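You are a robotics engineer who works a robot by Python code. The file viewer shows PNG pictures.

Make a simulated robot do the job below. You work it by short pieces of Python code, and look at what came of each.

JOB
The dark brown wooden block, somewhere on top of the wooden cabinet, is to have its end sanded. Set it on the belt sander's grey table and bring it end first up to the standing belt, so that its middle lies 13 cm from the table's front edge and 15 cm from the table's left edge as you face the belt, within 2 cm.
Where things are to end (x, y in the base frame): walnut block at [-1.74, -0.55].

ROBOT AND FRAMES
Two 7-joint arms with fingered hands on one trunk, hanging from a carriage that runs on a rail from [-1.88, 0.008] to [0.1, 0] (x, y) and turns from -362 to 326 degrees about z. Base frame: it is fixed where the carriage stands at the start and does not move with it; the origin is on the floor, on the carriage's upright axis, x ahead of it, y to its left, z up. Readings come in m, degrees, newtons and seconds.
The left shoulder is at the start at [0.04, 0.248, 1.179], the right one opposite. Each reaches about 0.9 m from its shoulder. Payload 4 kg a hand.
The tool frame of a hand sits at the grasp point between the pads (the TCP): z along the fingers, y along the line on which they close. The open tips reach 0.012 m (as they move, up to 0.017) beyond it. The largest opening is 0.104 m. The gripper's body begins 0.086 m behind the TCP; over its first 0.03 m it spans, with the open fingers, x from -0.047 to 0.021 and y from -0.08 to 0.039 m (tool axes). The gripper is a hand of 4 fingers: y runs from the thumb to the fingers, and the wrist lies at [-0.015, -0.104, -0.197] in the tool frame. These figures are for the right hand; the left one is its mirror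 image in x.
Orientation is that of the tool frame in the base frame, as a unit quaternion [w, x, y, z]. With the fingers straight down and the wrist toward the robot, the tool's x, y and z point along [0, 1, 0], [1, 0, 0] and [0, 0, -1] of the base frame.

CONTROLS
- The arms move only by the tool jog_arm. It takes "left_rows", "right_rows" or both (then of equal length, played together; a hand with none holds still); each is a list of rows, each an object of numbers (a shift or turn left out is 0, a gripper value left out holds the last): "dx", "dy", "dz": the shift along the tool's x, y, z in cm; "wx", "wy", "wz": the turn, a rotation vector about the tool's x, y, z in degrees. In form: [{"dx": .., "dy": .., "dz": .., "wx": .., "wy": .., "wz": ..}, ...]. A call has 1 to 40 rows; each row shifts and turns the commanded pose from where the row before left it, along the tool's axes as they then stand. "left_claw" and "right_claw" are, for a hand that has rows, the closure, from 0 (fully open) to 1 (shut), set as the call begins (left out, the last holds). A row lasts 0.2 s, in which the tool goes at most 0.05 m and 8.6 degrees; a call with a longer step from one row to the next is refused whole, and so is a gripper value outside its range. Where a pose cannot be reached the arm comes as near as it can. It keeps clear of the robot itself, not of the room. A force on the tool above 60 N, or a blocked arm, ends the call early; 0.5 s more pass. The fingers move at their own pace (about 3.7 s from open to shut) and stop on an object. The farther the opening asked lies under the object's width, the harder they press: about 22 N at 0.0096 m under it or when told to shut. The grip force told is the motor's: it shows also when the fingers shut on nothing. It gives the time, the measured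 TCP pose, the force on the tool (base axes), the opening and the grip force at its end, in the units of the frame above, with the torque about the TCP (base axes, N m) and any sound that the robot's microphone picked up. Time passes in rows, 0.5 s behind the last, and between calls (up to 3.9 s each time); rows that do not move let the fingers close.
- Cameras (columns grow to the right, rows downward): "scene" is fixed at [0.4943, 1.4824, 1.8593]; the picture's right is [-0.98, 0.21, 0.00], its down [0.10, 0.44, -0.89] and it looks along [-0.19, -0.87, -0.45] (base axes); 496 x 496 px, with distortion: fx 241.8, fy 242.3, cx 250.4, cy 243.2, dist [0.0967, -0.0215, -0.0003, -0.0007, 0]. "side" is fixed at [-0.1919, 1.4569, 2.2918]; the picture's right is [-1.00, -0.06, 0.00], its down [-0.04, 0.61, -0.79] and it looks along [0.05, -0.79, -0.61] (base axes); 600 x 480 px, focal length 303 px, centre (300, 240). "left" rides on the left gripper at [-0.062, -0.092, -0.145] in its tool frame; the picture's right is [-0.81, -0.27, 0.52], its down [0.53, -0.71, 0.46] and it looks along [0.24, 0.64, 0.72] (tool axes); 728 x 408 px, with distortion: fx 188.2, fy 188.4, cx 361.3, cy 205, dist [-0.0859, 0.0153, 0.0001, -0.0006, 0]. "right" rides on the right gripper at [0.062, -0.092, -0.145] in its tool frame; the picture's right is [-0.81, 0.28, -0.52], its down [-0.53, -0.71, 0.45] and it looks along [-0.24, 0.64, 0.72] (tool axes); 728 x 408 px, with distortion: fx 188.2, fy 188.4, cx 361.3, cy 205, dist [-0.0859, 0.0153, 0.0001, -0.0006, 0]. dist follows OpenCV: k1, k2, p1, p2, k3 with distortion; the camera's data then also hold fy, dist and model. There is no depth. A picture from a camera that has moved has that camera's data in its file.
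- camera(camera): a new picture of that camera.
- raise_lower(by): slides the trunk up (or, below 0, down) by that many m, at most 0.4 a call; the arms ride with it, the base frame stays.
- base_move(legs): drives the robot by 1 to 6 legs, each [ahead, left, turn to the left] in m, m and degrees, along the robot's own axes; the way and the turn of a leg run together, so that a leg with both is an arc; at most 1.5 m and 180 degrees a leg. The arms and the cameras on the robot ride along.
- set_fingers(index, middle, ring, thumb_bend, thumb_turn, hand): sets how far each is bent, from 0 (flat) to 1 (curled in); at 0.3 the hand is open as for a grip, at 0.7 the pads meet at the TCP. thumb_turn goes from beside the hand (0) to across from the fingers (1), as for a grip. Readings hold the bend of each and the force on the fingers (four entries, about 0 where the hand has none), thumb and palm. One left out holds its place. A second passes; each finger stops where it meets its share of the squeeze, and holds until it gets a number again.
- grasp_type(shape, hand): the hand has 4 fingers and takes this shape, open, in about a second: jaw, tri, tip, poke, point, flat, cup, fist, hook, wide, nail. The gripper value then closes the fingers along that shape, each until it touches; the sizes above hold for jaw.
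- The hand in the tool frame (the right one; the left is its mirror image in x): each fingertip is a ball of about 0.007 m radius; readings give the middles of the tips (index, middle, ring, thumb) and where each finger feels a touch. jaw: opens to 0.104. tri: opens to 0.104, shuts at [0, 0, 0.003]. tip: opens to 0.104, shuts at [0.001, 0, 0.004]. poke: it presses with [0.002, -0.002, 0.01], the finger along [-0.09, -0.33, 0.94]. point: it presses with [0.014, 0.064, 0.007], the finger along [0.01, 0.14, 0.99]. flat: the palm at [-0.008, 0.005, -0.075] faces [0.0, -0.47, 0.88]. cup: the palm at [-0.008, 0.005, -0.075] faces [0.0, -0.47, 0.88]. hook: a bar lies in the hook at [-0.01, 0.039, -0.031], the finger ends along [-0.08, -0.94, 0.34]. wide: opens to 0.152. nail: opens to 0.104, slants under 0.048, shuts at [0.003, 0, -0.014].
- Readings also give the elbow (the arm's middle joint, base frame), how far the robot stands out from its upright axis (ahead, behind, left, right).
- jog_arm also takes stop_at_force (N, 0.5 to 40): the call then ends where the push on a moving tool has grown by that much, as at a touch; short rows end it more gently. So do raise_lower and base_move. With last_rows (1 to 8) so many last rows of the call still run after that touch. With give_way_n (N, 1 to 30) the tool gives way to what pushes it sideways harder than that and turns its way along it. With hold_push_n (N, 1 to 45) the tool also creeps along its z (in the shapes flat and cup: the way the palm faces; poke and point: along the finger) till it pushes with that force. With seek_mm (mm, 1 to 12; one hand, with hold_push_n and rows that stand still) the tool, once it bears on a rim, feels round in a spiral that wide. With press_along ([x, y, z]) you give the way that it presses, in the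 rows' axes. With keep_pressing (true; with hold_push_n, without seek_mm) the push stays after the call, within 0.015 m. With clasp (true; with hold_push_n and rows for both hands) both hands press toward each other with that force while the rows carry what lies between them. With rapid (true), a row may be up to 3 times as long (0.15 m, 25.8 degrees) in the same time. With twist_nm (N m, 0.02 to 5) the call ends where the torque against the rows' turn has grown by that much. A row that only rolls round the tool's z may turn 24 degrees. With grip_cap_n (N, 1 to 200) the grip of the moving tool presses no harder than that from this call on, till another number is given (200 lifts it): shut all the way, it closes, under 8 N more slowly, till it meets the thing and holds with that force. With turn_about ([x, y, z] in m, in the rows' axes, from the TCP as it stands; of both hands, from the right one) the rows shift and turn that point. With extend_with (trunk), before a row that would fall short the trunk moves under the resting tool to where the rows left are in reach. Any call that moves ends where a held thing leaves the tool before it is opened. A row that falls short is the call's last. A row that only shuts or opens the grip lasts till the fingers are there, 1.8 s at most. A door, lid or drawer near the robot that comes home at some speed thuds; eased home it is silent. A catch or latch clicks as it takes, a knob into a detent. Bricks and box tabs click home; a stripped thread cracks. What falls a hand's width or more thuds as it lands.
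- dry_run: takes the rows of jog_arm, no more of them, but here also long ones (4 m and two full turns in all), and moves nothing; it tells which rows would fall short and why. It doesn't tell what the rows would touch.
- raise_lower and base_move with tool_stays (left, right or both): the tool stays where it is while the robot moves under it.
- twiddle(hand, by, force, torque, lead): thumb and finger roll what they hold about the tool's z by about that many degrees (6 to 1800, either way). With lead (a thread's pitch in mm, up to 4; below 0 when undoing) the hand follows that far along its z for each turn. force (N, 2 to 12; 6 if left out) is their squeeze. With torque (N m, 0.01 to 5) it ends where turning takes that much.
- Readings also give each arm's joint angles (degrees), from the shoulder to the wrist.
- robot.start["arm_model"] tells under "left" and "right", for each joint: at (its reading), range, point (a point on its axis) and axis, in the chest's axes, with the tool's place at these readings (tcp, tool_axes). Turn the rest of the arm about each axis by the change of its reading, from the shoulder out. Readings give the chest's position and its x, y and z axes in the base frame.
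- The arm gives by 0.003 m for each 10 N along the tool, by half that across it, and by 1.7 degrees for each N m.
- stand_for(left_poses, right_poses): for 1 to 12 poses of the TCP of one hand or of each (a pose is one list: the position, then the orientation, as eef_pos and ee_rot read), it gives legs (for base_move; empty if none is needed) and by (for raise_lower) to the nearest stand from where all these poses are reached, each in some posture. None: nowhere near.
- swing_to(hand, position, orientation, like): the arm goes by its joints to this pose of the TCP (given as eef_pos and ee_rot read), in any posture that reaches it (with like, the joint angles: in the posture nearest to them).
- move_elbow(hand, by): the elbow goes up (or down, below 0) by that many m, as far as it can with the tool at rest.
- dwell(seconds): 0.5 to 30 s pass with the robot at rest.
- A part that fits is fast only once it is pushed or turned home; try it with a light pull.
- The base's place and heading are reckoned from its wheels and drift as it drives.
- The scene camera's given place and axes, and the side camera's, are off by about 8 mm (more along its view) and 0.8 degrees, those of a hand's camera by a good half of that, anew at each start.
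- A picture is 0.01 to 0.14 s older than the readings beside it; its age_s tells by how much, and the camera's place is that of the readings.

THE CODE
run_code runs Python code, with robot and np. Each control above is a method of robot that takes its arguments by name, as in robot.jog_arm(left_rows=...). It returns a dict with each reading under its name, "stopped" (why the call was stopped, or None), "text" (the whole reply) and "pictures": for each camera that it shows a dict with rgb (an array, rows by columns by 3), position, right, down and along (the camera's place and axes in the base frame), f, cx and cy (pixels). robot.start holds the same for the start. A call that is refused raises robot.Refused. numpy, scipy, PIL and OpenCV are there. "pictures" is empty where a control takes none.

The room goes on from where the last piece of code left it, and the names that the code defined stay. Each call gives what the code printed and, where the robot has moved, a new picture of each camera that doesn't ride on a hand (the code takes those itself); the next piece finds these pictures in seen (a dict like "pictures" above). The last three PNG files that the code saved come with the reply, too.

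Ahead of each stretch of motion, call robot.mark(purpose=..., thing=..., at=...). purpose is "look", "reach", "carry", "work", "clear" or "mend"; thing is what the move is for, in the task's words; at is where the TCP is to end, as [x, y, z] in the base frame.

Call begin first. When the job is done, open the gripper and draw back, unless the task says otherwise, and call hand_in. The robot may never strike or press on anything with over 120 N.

Request:
begin()

```text
The code runs in /workdir/runs/start0.
t: 0.0
left_eef_pos: [0.4815, 0.3754, 1.1736]
left_ee_rot: [0.0, 0.707, 0.707, 0.001]
left_force: [-0.2, 0.0, 0.0]
left_ft_torque: [-0.04, 0.0, -0.01]
left_finger_gap: 0.1034
left_finger_force: 0.0
left_shape: jaw
left_bend: [0.3, 0.3, 0.3, 0.3, 0.97]
left_finger forces: [0.0, 0.1, 0.1, 0.0, 0.0, 0.0]
left_fingertips: [[-0.0057, 0.0577, 0.0035], [0.0111, 0.0591, 0.0045], [0.0277, 0.0597, -0.0003], [-0.0004, -0.0593, 0.0021]]
left_joint angles: [55.0, 64.5, -14.0, 115.6, 70.0, -105.0, 30.1]
left_elbow: [0.1779, 0.5398, 1.1187]
right_eef_pos: [0.6314, -0.0721, 1.185]
right_ee_rot: [0.001, 0.708, 0.707, 0.001]
right_force: [0.0, 0.2, -0.2]
right_ft_torque: [0.02, -0.02, 0.01]
right_finger_gap: 0.1036
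right_finger_force: 0.0
right_shape: jaw
right_bend: [0.3, 0.3, 0.3, 0.3, 0.97]
right_finger forces: [0.0, 0.1, 0.0, 0.1, 0.0, 0.0]
right_fingertips: [[0.006, 0.0583, 0.0029], [-0.0112, 0.0588, 0.0037], [-0.028, 0.0591, 0.0], [-0.0005, -0.0586, 0.0025]]
right_joint angles: [100.9, 23.9, -73.3, 81.4, -114.3, 91.5, -126.3]
right_elbow: [0.3431, -0.3555, 1.2451]
trunk travel left (down, up): [-0.381, 0.382]
robot x, y, heading: [-0.0026, 0.0005, 0.4]
stands out: [0.708, 0.094, 0.619, 0.431]
chest position: [0.0004, -0.0003, 1.1789]
chest axes: [[1.0, 0.0, 0.0], [0.0, 1.0, 0.0], [0.0, 0.0, 1.0]]
at 0 s; pictures: scene, side
```

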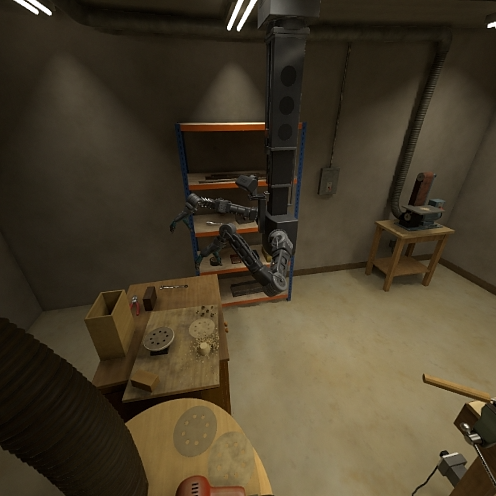

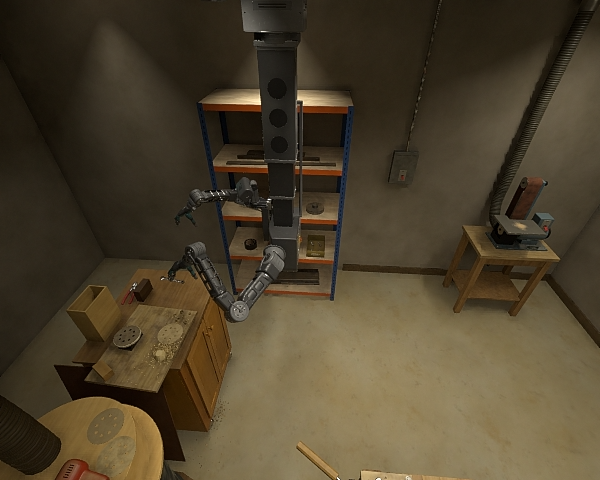

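```python
import cv2, os
from PIL import Image
print(robot.start.keys())
print(robot.start['arm_model'])
P={}
for c in ['scene','side','left','right']:
    r=robot.camera(camera=c)
    P[c]=r['pictures'][c]
    print(c,{k:v for k,v in P[c].items() if k!='rgb'})
def crop(p,x0,y0,x1,y1,s,name,gamma=1.0):
    im=p['rgb'] if isinstance(p,dict) else p
    im=np.asarray(im)[y0:y1,x0:x1]
    im=(255*(im/255.)**gamma).astype(np.uint8)
    im=cv2.resize(im,None,fx=s,fy=s,interpolation=cv2.INTER_CUBIC)
    Image.fromarray(im).save(name)
crop(P['scene'],70,260,250,420,6,'a.png',0.7)
crop(P['side'],50,250,250,420,6,'b.png',0.7)
crop(P['side'],440,160,580,320,7,'c.png',0.7)
```

```text
dict_keys(['stopped', 'text', 't', 'left_eef_pos', 'left_ee_rot', 'left_force', 'left_ft_torque', 'left_finger_gap', 'left_finger_force', 'left_shape', 'left_bend', 'left_finger forces', 'left_fingertips', 'left_joint angles', 'left_elbow', 'right_eef_pos', 'right_ee_rot', 'right_force', 'right_ft_torque', 'right_finger_gap', 'right_finger_force', 'right_shape', 'right_bend', 'right_finger forces', 'right_fingertips', 'right_joint angles', 'right_elbow', 'trunk travel left (down, up)', 'robot x, y, heading', 'stands out', 'chest position', 'chest axes', 'pictures', 'arm_model'])
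{'left': {'at': [54.95, 64.46, -14.02, 115.56, 69.98, -105.02, 30.06], 'range': [[-66.0, 170.0], [-23.0, 147.0], [-147.0, 147.0], [2.0, 144.0], [-164.0, 164.0], [-115.0, 115.0], [-172.0, 172.0]], 'point': [[0.04, 0.1765, 0.0], [0.04, 0.2483, 0.0], [0.0743, 0.3361, -0.0241], [0.1772, 0.5378, -0.0598], [0.2543, 0.5071, 0.0221], [0.3767, 0.3915, 0.1919], [0.4098, 0.3915, 0.1479]], 'axis': [[0.0, -1.0, 0.0], [0.5743, 0.0, 0.8187], [-0.353, -0.9023, 0.2476], [0.5775, -0.4183, -0.7011], [-0.5118, 0.4835, -0.7101], [-0.3999, -0.8657, -0.3012], [-0.6018, 0.0001, 0.7987]], 'slides': [False, False, False, False, False, False, False], 'tcp': [0.4811, 0.3765, -0.0054], 'tool_axes': [[-0.0002, 1.0, -0.0002], [1.0, 0.0002, -0.0001], [-0.0001, -0.0002, -1.0]]}, 'right': {'at': [100.91, 23.91, -73.3, 81.45, -114.3, 91.5, -126.33], 'range': [[-66.0, 170.0], [-23.0, 147.0], [-147.0, 147.0], [2.0, 144.0], [-164.0, 164.0], [-115.0, 115.0], [-172.0, 172.0]], 'point': [[0.04, -0.1765, 0.0], [0.04, -0.2483, 0.0], [0.1274, -0.2877, 0.0169], [0.3413, -0.3529, 0.0671], [0.4185, -0.2786, 0.1132], [0.5276, -0.086, 0.2034], [0.5608, -0.086, 0.1595]], 'axis': [[0.0, -1.0, 0.0], [0.1893, 0.0, -0.9819], [0.8976, -0.4053, 0.1731], [-0.2957, -0.2626, 0.9185], [0.4566, 0.8056, 0.3774], [-0.643, 0.592, -0.4858], [0.6027, -0.0002, -0.798]], 'slides': [False, False, False, False, False, False, False], 'tcp': [0.6323, -0.0711, 0.0063], 'tool_axes': [[-0.0003, 1.0, -0.0005], [1.0, 0.0003, 0.001], [0.001, -0.0005, -1.0]]}}
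scene {'position': array([0.4943, 1.4824, 1.8593]), 'right': array([-0.9777,  0.21  ,  0.    ]), 'down': array([ 0.0953,  0.4436, -0.8911]), 'along': array([-0.1872, -0.8713, -0.4537]), 'f': 241.8, 'cx': 250.4, 'cy': 243.2, 'fy': 242.3, 'dist': array([ 0.0967, -0.0215, -0.0003, -0.0007,  0.    ]), 'model': 'radial', 'age_s': 0.121}
side {'position': array([-0.1919,  1.4569,  2.2918]), 'right': array([-0.9983, -0.0578,  0.    ]), 'down': array([-0.0355,  0.613 , -0.7893]), 'along': array([ 0.0456, -0.7879, -0.6141]), 'f': 302.7, 'cx': 300.0, 'cy': 240.0, 'age_s': 0.127}
left {'position': array([0.3898, 0.3144, 1.3188]), 'right': array([-0.2737, -0.8108, -0.5174]), 'down': array([-0.713 ,  0.5321, -0.4567]), 'along': array([ 0.6456,  0.2439, -0.7237]), 'f': 188.2, 'cx': 361.3, 'cy': 205.0, 'fy': 188.4, 'dist': array([-0.0859,  0.0153,  0.0001, -0.0006,  0.    ]), 'model': 'radial', 'age_s': 0.119}
right {'position': array([ 0.5398, -0.0103,  1.3288]), 'right': array([ 0.2742, -0.8101,  0.5182]), 'down': array([-0.7131, -0.5328, -0.4555]), 'along': array([ 0.6451, -0.2446, -0.7239]), 'f': 188.2, 'cx': 361.3, 'cy': 205.0, 'fy': 188.4, 'dist': array([-0.0859,  0.0153,  0.0001, -0.0006,  0.    ]), 'model': 'radial', 'age_s': 0.11}
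at 0 s; pictures: a.png, b.png, c.png
```

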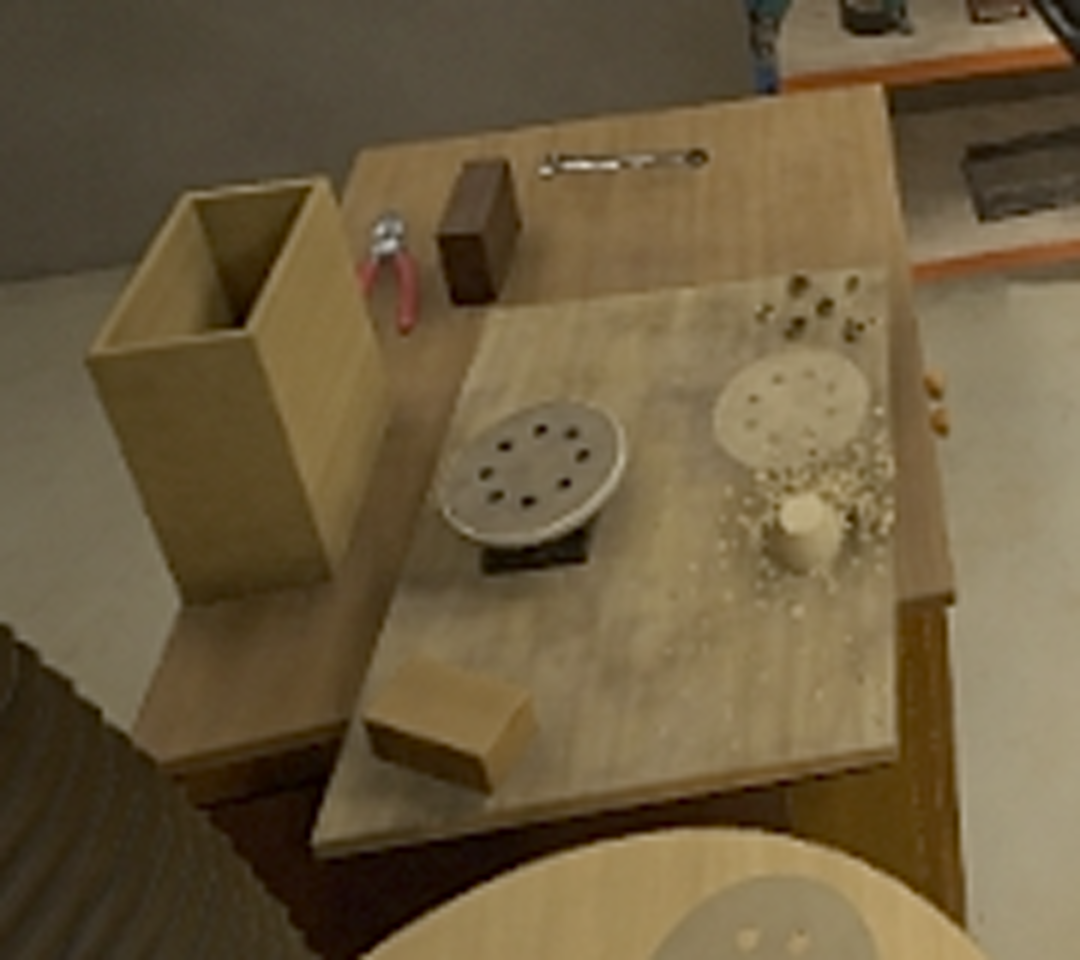

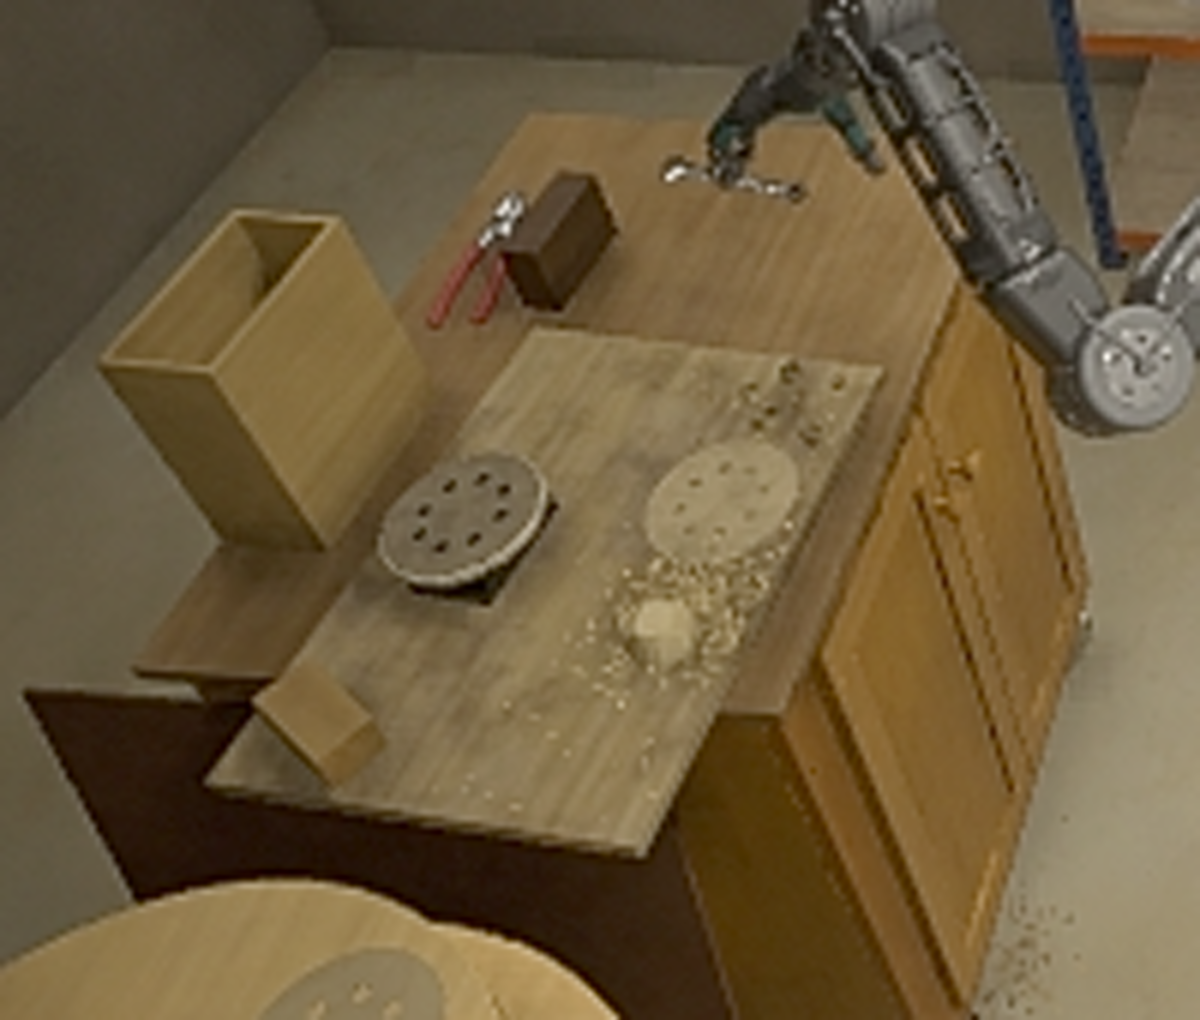

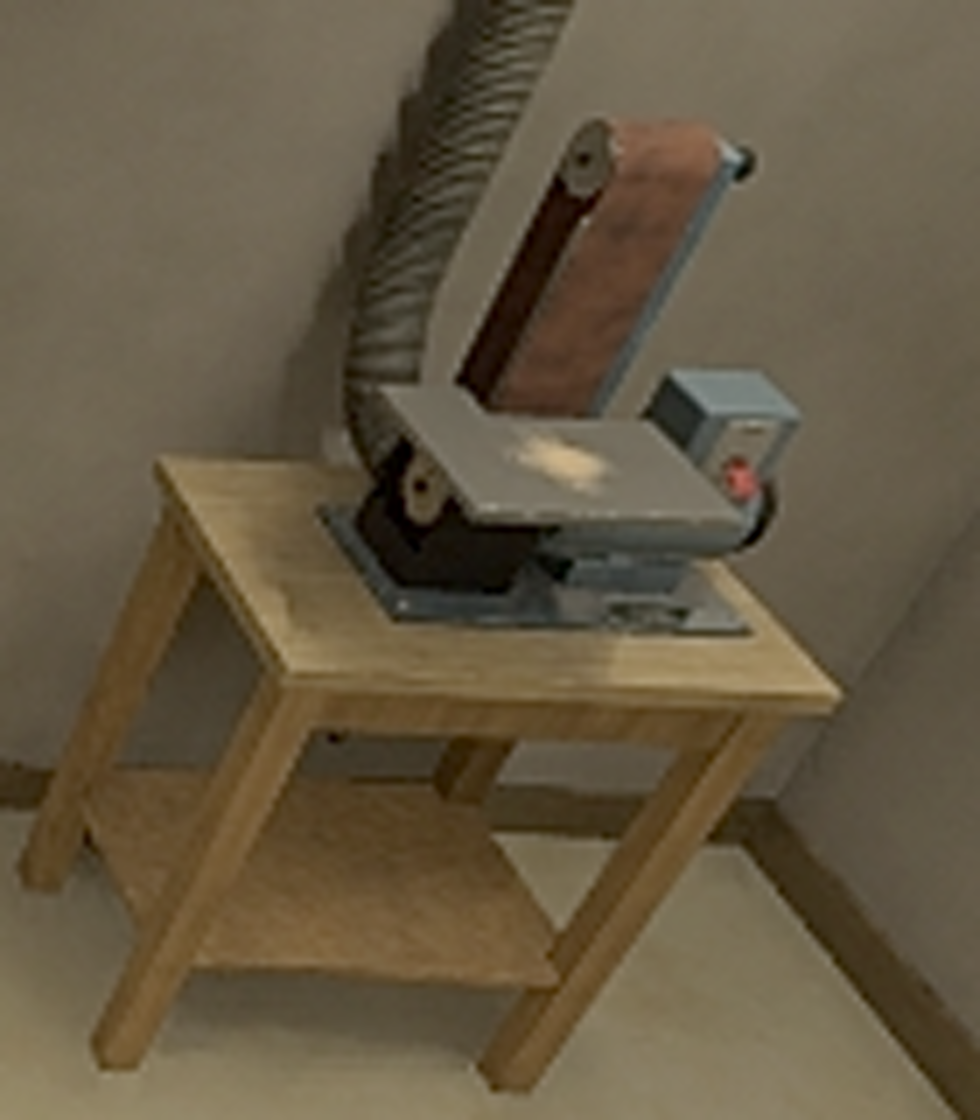

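```python
crop(P['left'],0,0,728,408,2,'a.png',0.7)
crop(P['right'],0,0,728,408,2,'b.png',0.7)
crop(P['scene'],360,160,470,290,9,'c.png',0.7)
```

```text
at 0 s; pictures: a.png, b.png, c.png
```

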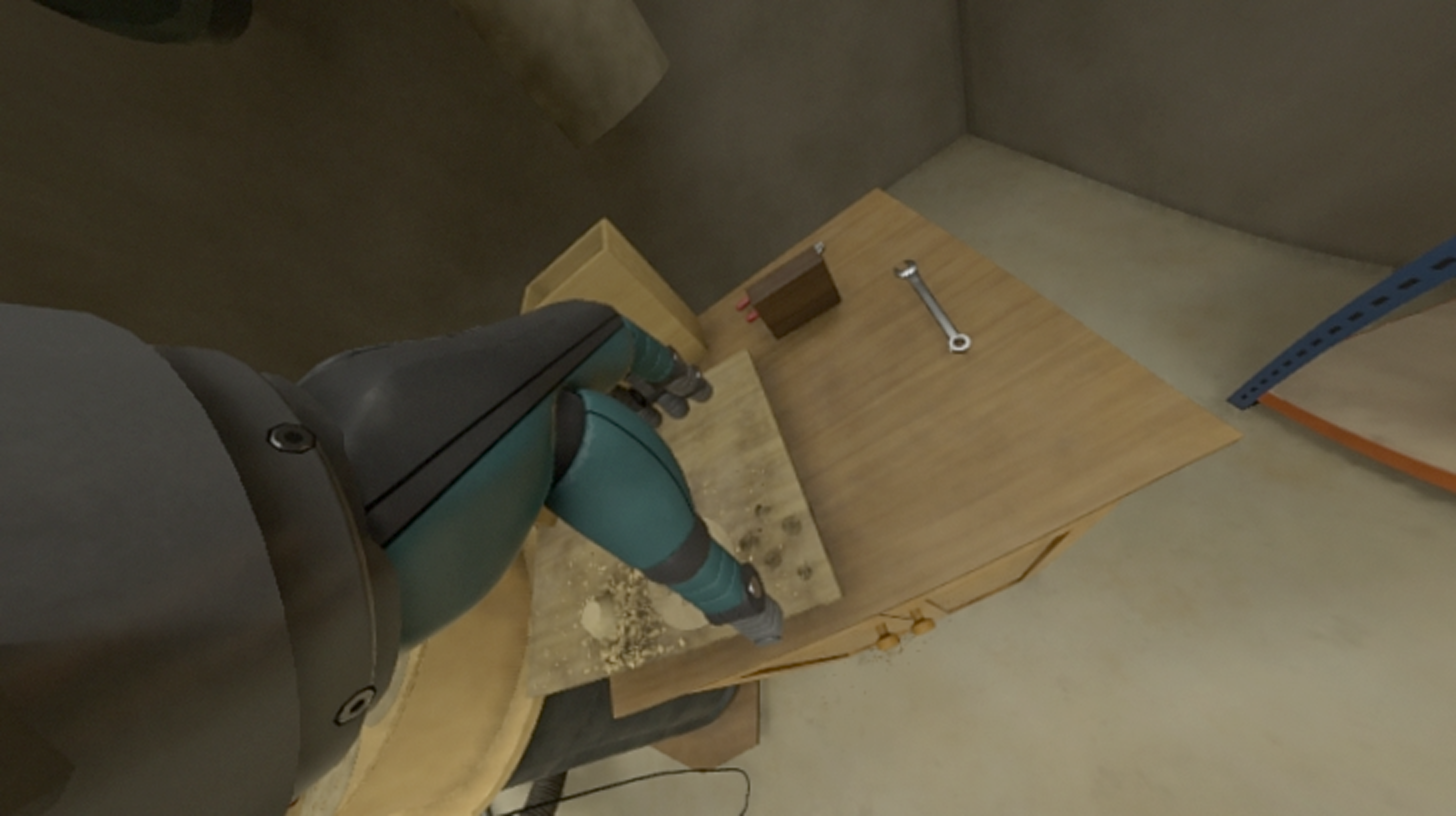

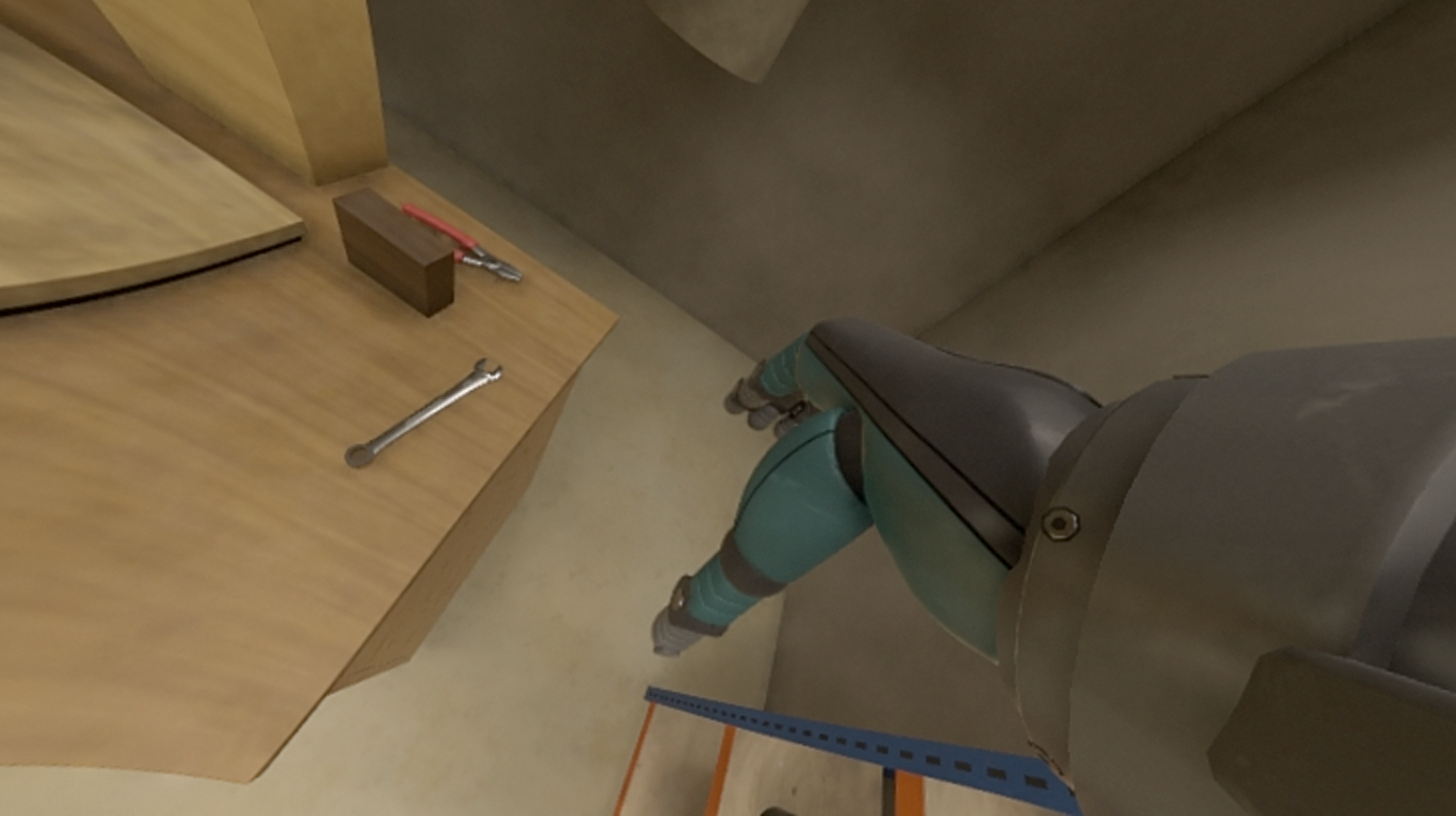

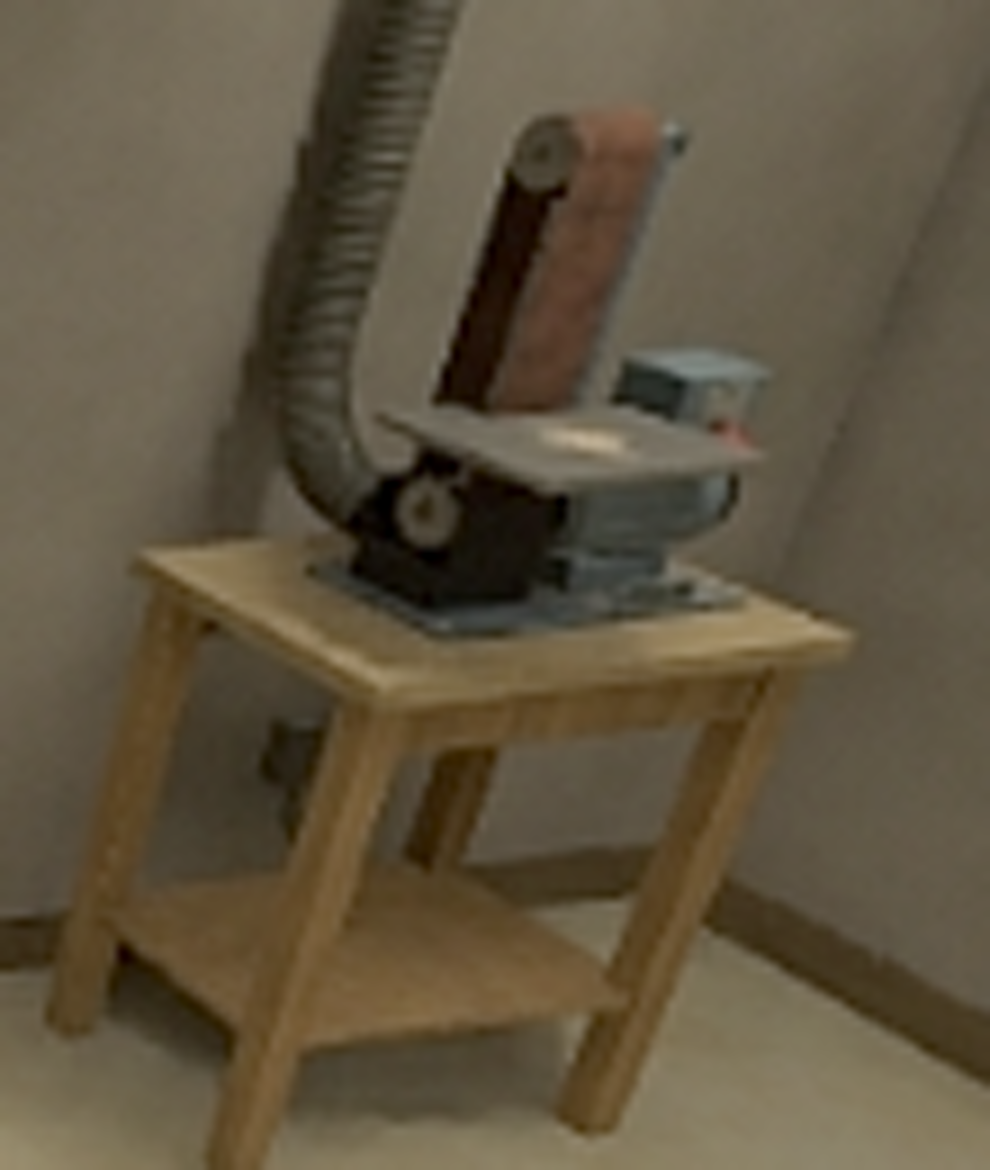

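```python
from scipy.spatial.transform import Rotation as Rot
from scipy.optimize import least_squares
def KD(p):
    K=np.array([[p['f'],0,p['cx']],[0,p.get('fy',p['f']),p['cy']],[0,0,1.]])
    D=np.array(p.get('dist',np.zeros(5)),float)
    return K,D
def RC(p):
    R=np.array([p['right'],p['down'],p['along']],float)
    u,s,vt=np.linalg.svd(R); return u@vt
def ray(p,uv):
    K,D=KD(p)
    n=cv2.undistortPointsIter(np.array([[uv]],float),K,D,None,None,(3,100,1e-10))[0,0]
    d=RC(p).T@np.array([n[0],n[1],1.]); return np.array(p['position'],float),d/np.linalg.norm(d)
def proj(p,X):
    K,D=KD(p); X=np.atleast_2d(np.array(X,float))
    c=(X-p['position'])@RC(p).T
    uv,_=cv2.projectPoints(c,np.zeros(3),np.zeros(3),K,D); return uv[:,0]
def tri(obs):
    A=np.zeros((3,3));b=np.zeros(3)
    for p,uv in obs:
        o,d=ray(p,uv);M=np.eye(3)-np.outer(d,d);A+=M;b+=M@o
    X=np.linalg.solve(A,b)
    return X,[np.round(proj(p,X)[0]-uv,1) for p,uv in obs]
def onz(p,uv,z):
    o,d=ray(p,uv); return o+d*(z-o[2])/d[2]
def cropg(p,x0,y0,x1,y1,s,gamma=0.6,pts=None,lines=None):
    im=np.asarray(p['rgb'])[y0:y1,x0:x1]
    im=(255*(im/255.)**gamma).astype(np.uint8)
    im=cv2.resize(im,None,fx=s,fy=s,interpolation=cv2.INTER_CUBIC)
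    f=lambda uv:(int(round((uv[0]-x0+.5)*s-.5)),int(round((uv[1]-y0+.5)*s-.5)))
    if pts is not None:
        for uv in proj(p,pts): cv2.circle(im,f(uv),3,(0,255,0),-1)
    if lines is not None:
        for a,b in lines:
            uv=proj(p,np.linspace(a,b,12))
            for i in range(11): cv2.line(im,f(uv[i]),f(uv[i+1]),(0,255,0),1,cv2.LINE_AA)
    return im
def sv(im,n): Image.fromarray(im).save(n)
sv(cropg(P['right'],150,80,250,170,10),'a.png')
sv(cropg(P['left'],355,105,445,185,11),'b.png')
sv(np.hstack([cropg(P['scene'],130,275,170,320,16),cropg(P['side'],123,268,163,313,16)]),'c.png')
```

```text
at 0 s; pictures: a.png, b.png, c.png
```

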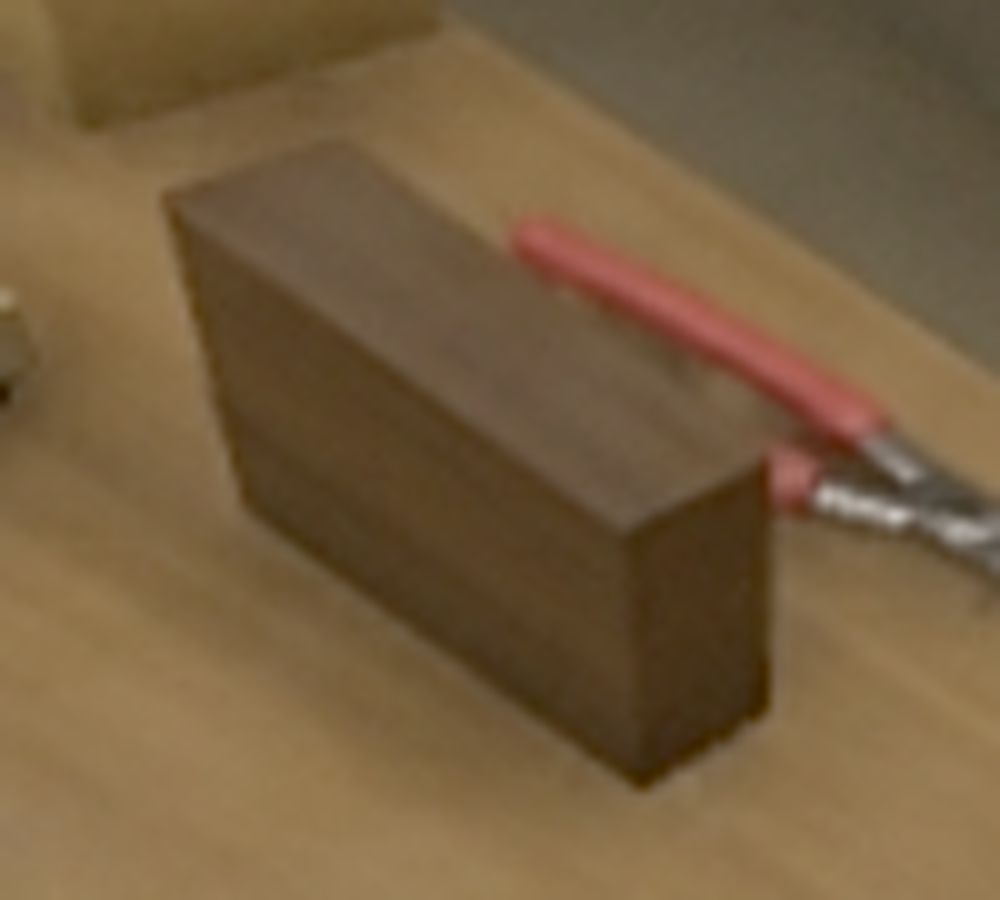

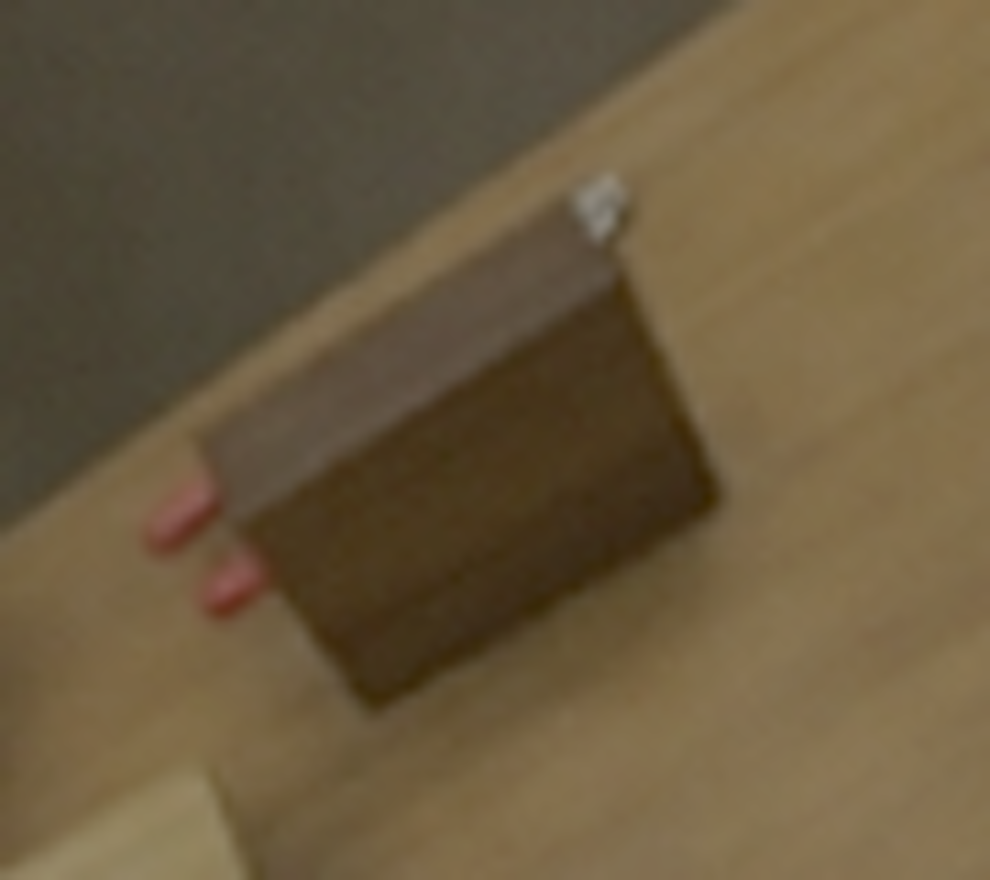

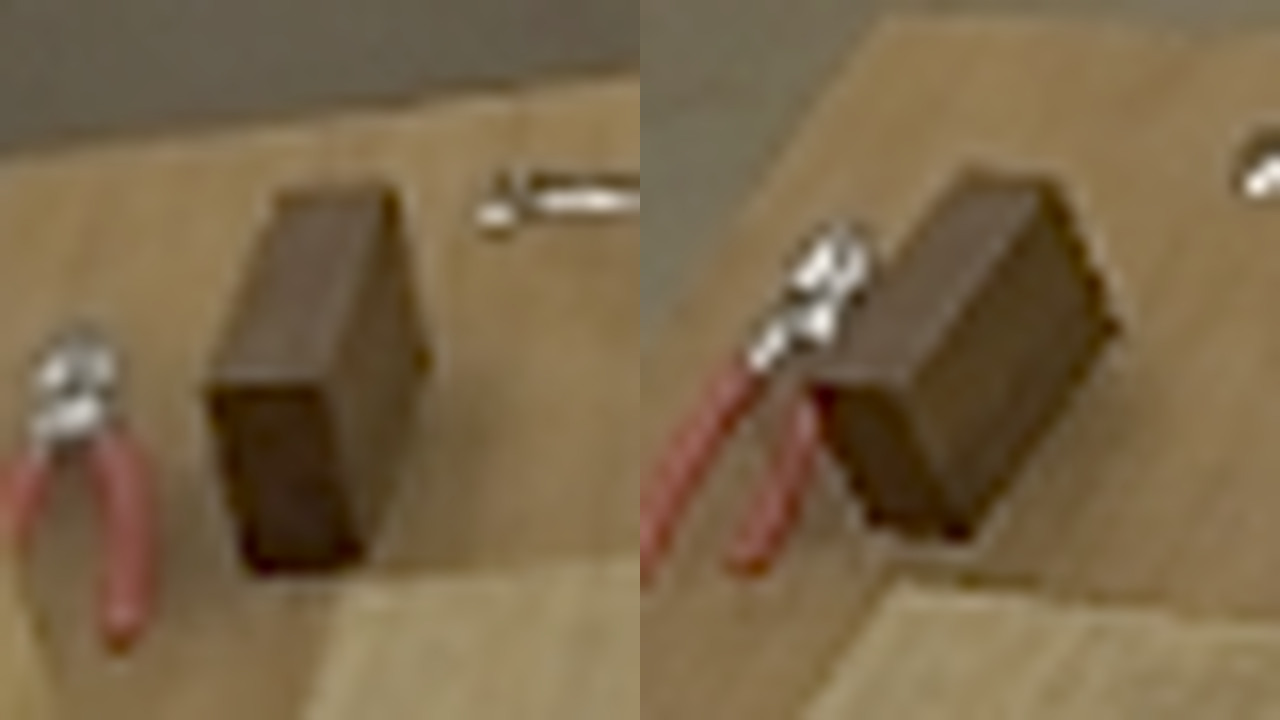

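```python
def U(x0,y0,s): return lambda u,v:np.array([x0+(u+.5)/s-.5,y0+(v+.5)/s-.5])
ur=U(150,80,10);ul=U(355,105,11);us=U(130,275,16);ud=lambda u,v:U(123,268,16)(u-640,v)
# corner key: (sx: -1 near robot, sy: +1 left, top)
obsB={(-1,1,1):{'right':ur(163,198),'left':ul(240,525),'scene':us(325,385),'side':ud(903,390)},
(1,1,1):{'right':ur(340,138),'left':ul(197,440),'scene':us(205,388),'side':ud(808,382)},
(-1,-1,1):{'right':ur(627,537),'left':ul(622,272),'scene':us(390,185),'side':ud(1052,180)},
(1,-1,1):{'right':ur(770,452),'scene':us(280,190),'side':ud(965,172)},
(-1,1,0):{'right':ur(245,507),'left':ul(370,715),'side':ud(965,545)},
(-1,-1,0):{'right':ur(642,793),'left':ul(725,503),'scene':us(432,365),'side':ud(1120,328)},
(1,-1,0):{'right':ur(770,712)},
(1,1,0):{'scene':us(250,578),'side':ud(873,530)}}
for k,o in obsB.items():
    if len(o)>1:
        print(k,tri([(P[c],uv) for c,uv in o.items()]))
        if 'left' in o: print('   hands',tri([(P[c],o[c]) for c in ['left','right']]))
def corner(q,k):
    x,y,z,yaw,W,L,H=q
    c,s=np.cos(yaw),np.sin(yaw)
    a,b=k[0]*W/2,k[1]*L/2
    return np.array([x+c*a-s*b,y+s*a+c*b,z+H*k[2]])
def res(q,cams):
    return np.concatenate([proj(P[c],corner(q,k))[0]-uv for k,o in obsB.items() for c,uv in o.items() if c in cams])
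for cams in (['left','right'],['left','right','scene','side']):
    s=least_squares(res,[.85,.1,.85,0,.04,.14,.07],args=(cams,));print(np.round(s.x,4),np.degrees(s.x[3]),np.abs(s.fun).max())
uS=U(360,160,9);uD=U(440,160,7)
for n,a,b in [('FL',uS(548,485),uD(476,515)),('FR',uS(762,455),uD(745,521)),('BL',uS(378,415),uD(380,388)),('BR',uS(630,408),uD(648,420)),
 ('bench FL',uS(380,690),uD(287,673)),('bench FR',uS(853,632),uD(843,692)),('bench BL',uS(135,553),uD(157,458)),('roller',uS(543,153),uD(585,160)),('red',uS(735,438),uD(740,480)),('knob',uS(677,140),uD(742,162))]:
    print(n,tri([(P['scene'],a),(P['side'],b)]))
```

```text
(-1, 1, 1) (array([0.80241401, 0.32898848, 0.98854844]), [array([ 2.4, -2.8]), array([1.9, 2.9]), array([ 0.7, -1.3]), array([-0.8,  0.8])])
   hands (array([0.79654021, 0.32608258, 0.99579217]), [array([2.3, 1.7]), array([ 0.1, -4.1])])
(1, 1, 1) (array([0.83899416, 0.32648901, 0.99023554]), [array([ 2. , -2.9]), array([1.9, 2.8]), array([ 0.8, -1. ]), array([-1. ,  0.5])])
   hands (array([0.8331872 , 0.323848  , 0.99694426]), [array([2.3, 1.7]), array([ 0.2, -4.1])])
(-1, -1, 1) (array([0.79575092, 0.22188423, 0.98911509]), [array([ 2.5, -3.8]), array([2.1, 3.1]), array([ 0.7, -0.9]), array([-0.6,  0.5])])
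   hands (array([0.78939712, 0.22057303, 0.99589758]), [array([2.8, 2. ]), array([ 0.5, -4.5])])
(1, -1, 1) (array([0.83102099, 0.21849442, 0.98649319]), [array([ 2.3, -1.1]), array([ 1.2, -0.3]), array([-0.4,  0.7])])
(-1, 1, 0) (array([0.79949771, 0.32821441, 0.91313305]), [array([ 1. , -3.7]), array([2. , 2.2]), array([ 0. , -0.2])])
   hands (array([0.79668093, 0.3261668 , 0.91704608]), [array([2.4, 1.6]), array([ 0.3, -3.9])])
(-1, -1, 0) (array([0.79471722, 0.22203257, 0.90796246]), [array([ 2.3, -3.1]), array([1.8, 2.8]), array([ 0.6, -1. ]), array([-0.6,  0.6])])
   hands (array([0.78813702, 0.22053654, 0.91714511]), [array([2.5, 1.6]), array([ 0.5, -3.7])])
(1, 1, 0) (array([0.85055442, 0.30889199, 0.88978921]), [array([-0.3, -0.4]), array([0.2, 0.4])])
[ 0.8097  0.2711  0.9129 -0.095   0.0341  0.1072  0.0802] -5.440989531280087 3.874075795859426
[ 0.8139  0.2738  0.9083 -0.0881  0.0353  0.1079  0.0811] -5.046858239380823 3.668808457804289
FL (array([-1.55323523, -0.35979024,  1.0227124 ]), [array([1.5, 1.3]), array([-1.3, -2.1])])
FR (array([-1.81408089, -0.36656756,  1.0271678 ]), [array([2.1, 1.7]), array([-1.9, -2.8])])
BL (array([-1.56329583, -0.60007012,  1.02089695]), [array([1.3, 1.3]), array([-1.3, -2.1])])
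BR (array([-1.80618514, -0.52760814,  1.03388228]), [array([1.3, 1.1]), array([-1.2, -1.8])])
bench FL (array([-1.46531141, -0.39022494,  0.78082578]), [array([1.4, 1.3]), array([-1.2, -2. ])])
bench FR (array([-2.0288345 , -0.37266824,  0.80098177]), [array([1.9, 1.4]), array([-1.7, -2.4])])
bench BL (array([-1.47131474, -0.80156118,  0.78218396]), [array([1.2, 1.2]), array([-1.1, -1.9])])
roller (array([-1.64610435, -0.58247557,  1.31051086]), [array([1.5, 1.4]), array([-1.4, -2.3])])
red (array([-1.85770705, -0.44209873,  1.02082417]), [array([1.5, 1.3]), array([-1.5, -2.2])])
knob (array([-1.78776703, -0.5678021 ,  1.31862917]), [array([1.4, 1.3]), array([-1.4, -2.2])])
at 0 s; pictures: none, as the robot has not moved
```

```python
def Rq(q): return Rot.from_quat([q[1],q[2],q[3],q[0]]).as_matrix()
def qR(R):
    q=Rot.from_matrix(R).as_quat(); return [float(q[3]),float(q[0]),float(q[1]),float(q[2])]
S=robot.start
def tips(S,h): return np.array(S[h+'_eef_pos'])+np.array(S[h+'_fingertips'])@Rq(S[h+'_ee_rot']).T
T=np.vstack([tips(S,'left'),tips(S,'right')])
sv(cropg(P['left'],250,50,650,380,4,pts=T[:4]),'a.png')
sv(cropg(P['right'],100,60,420,408,4,pts=T[4:]),'b.png')
sv(np.hstack([cropg(P['scene'],160,185,240,280,9,pts=T),cropg(P['side'],155,190,235,285,9,pts=T)]),'c.png')
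```

```text
at 0 s; pictures: a.png, b.png, c.png
```

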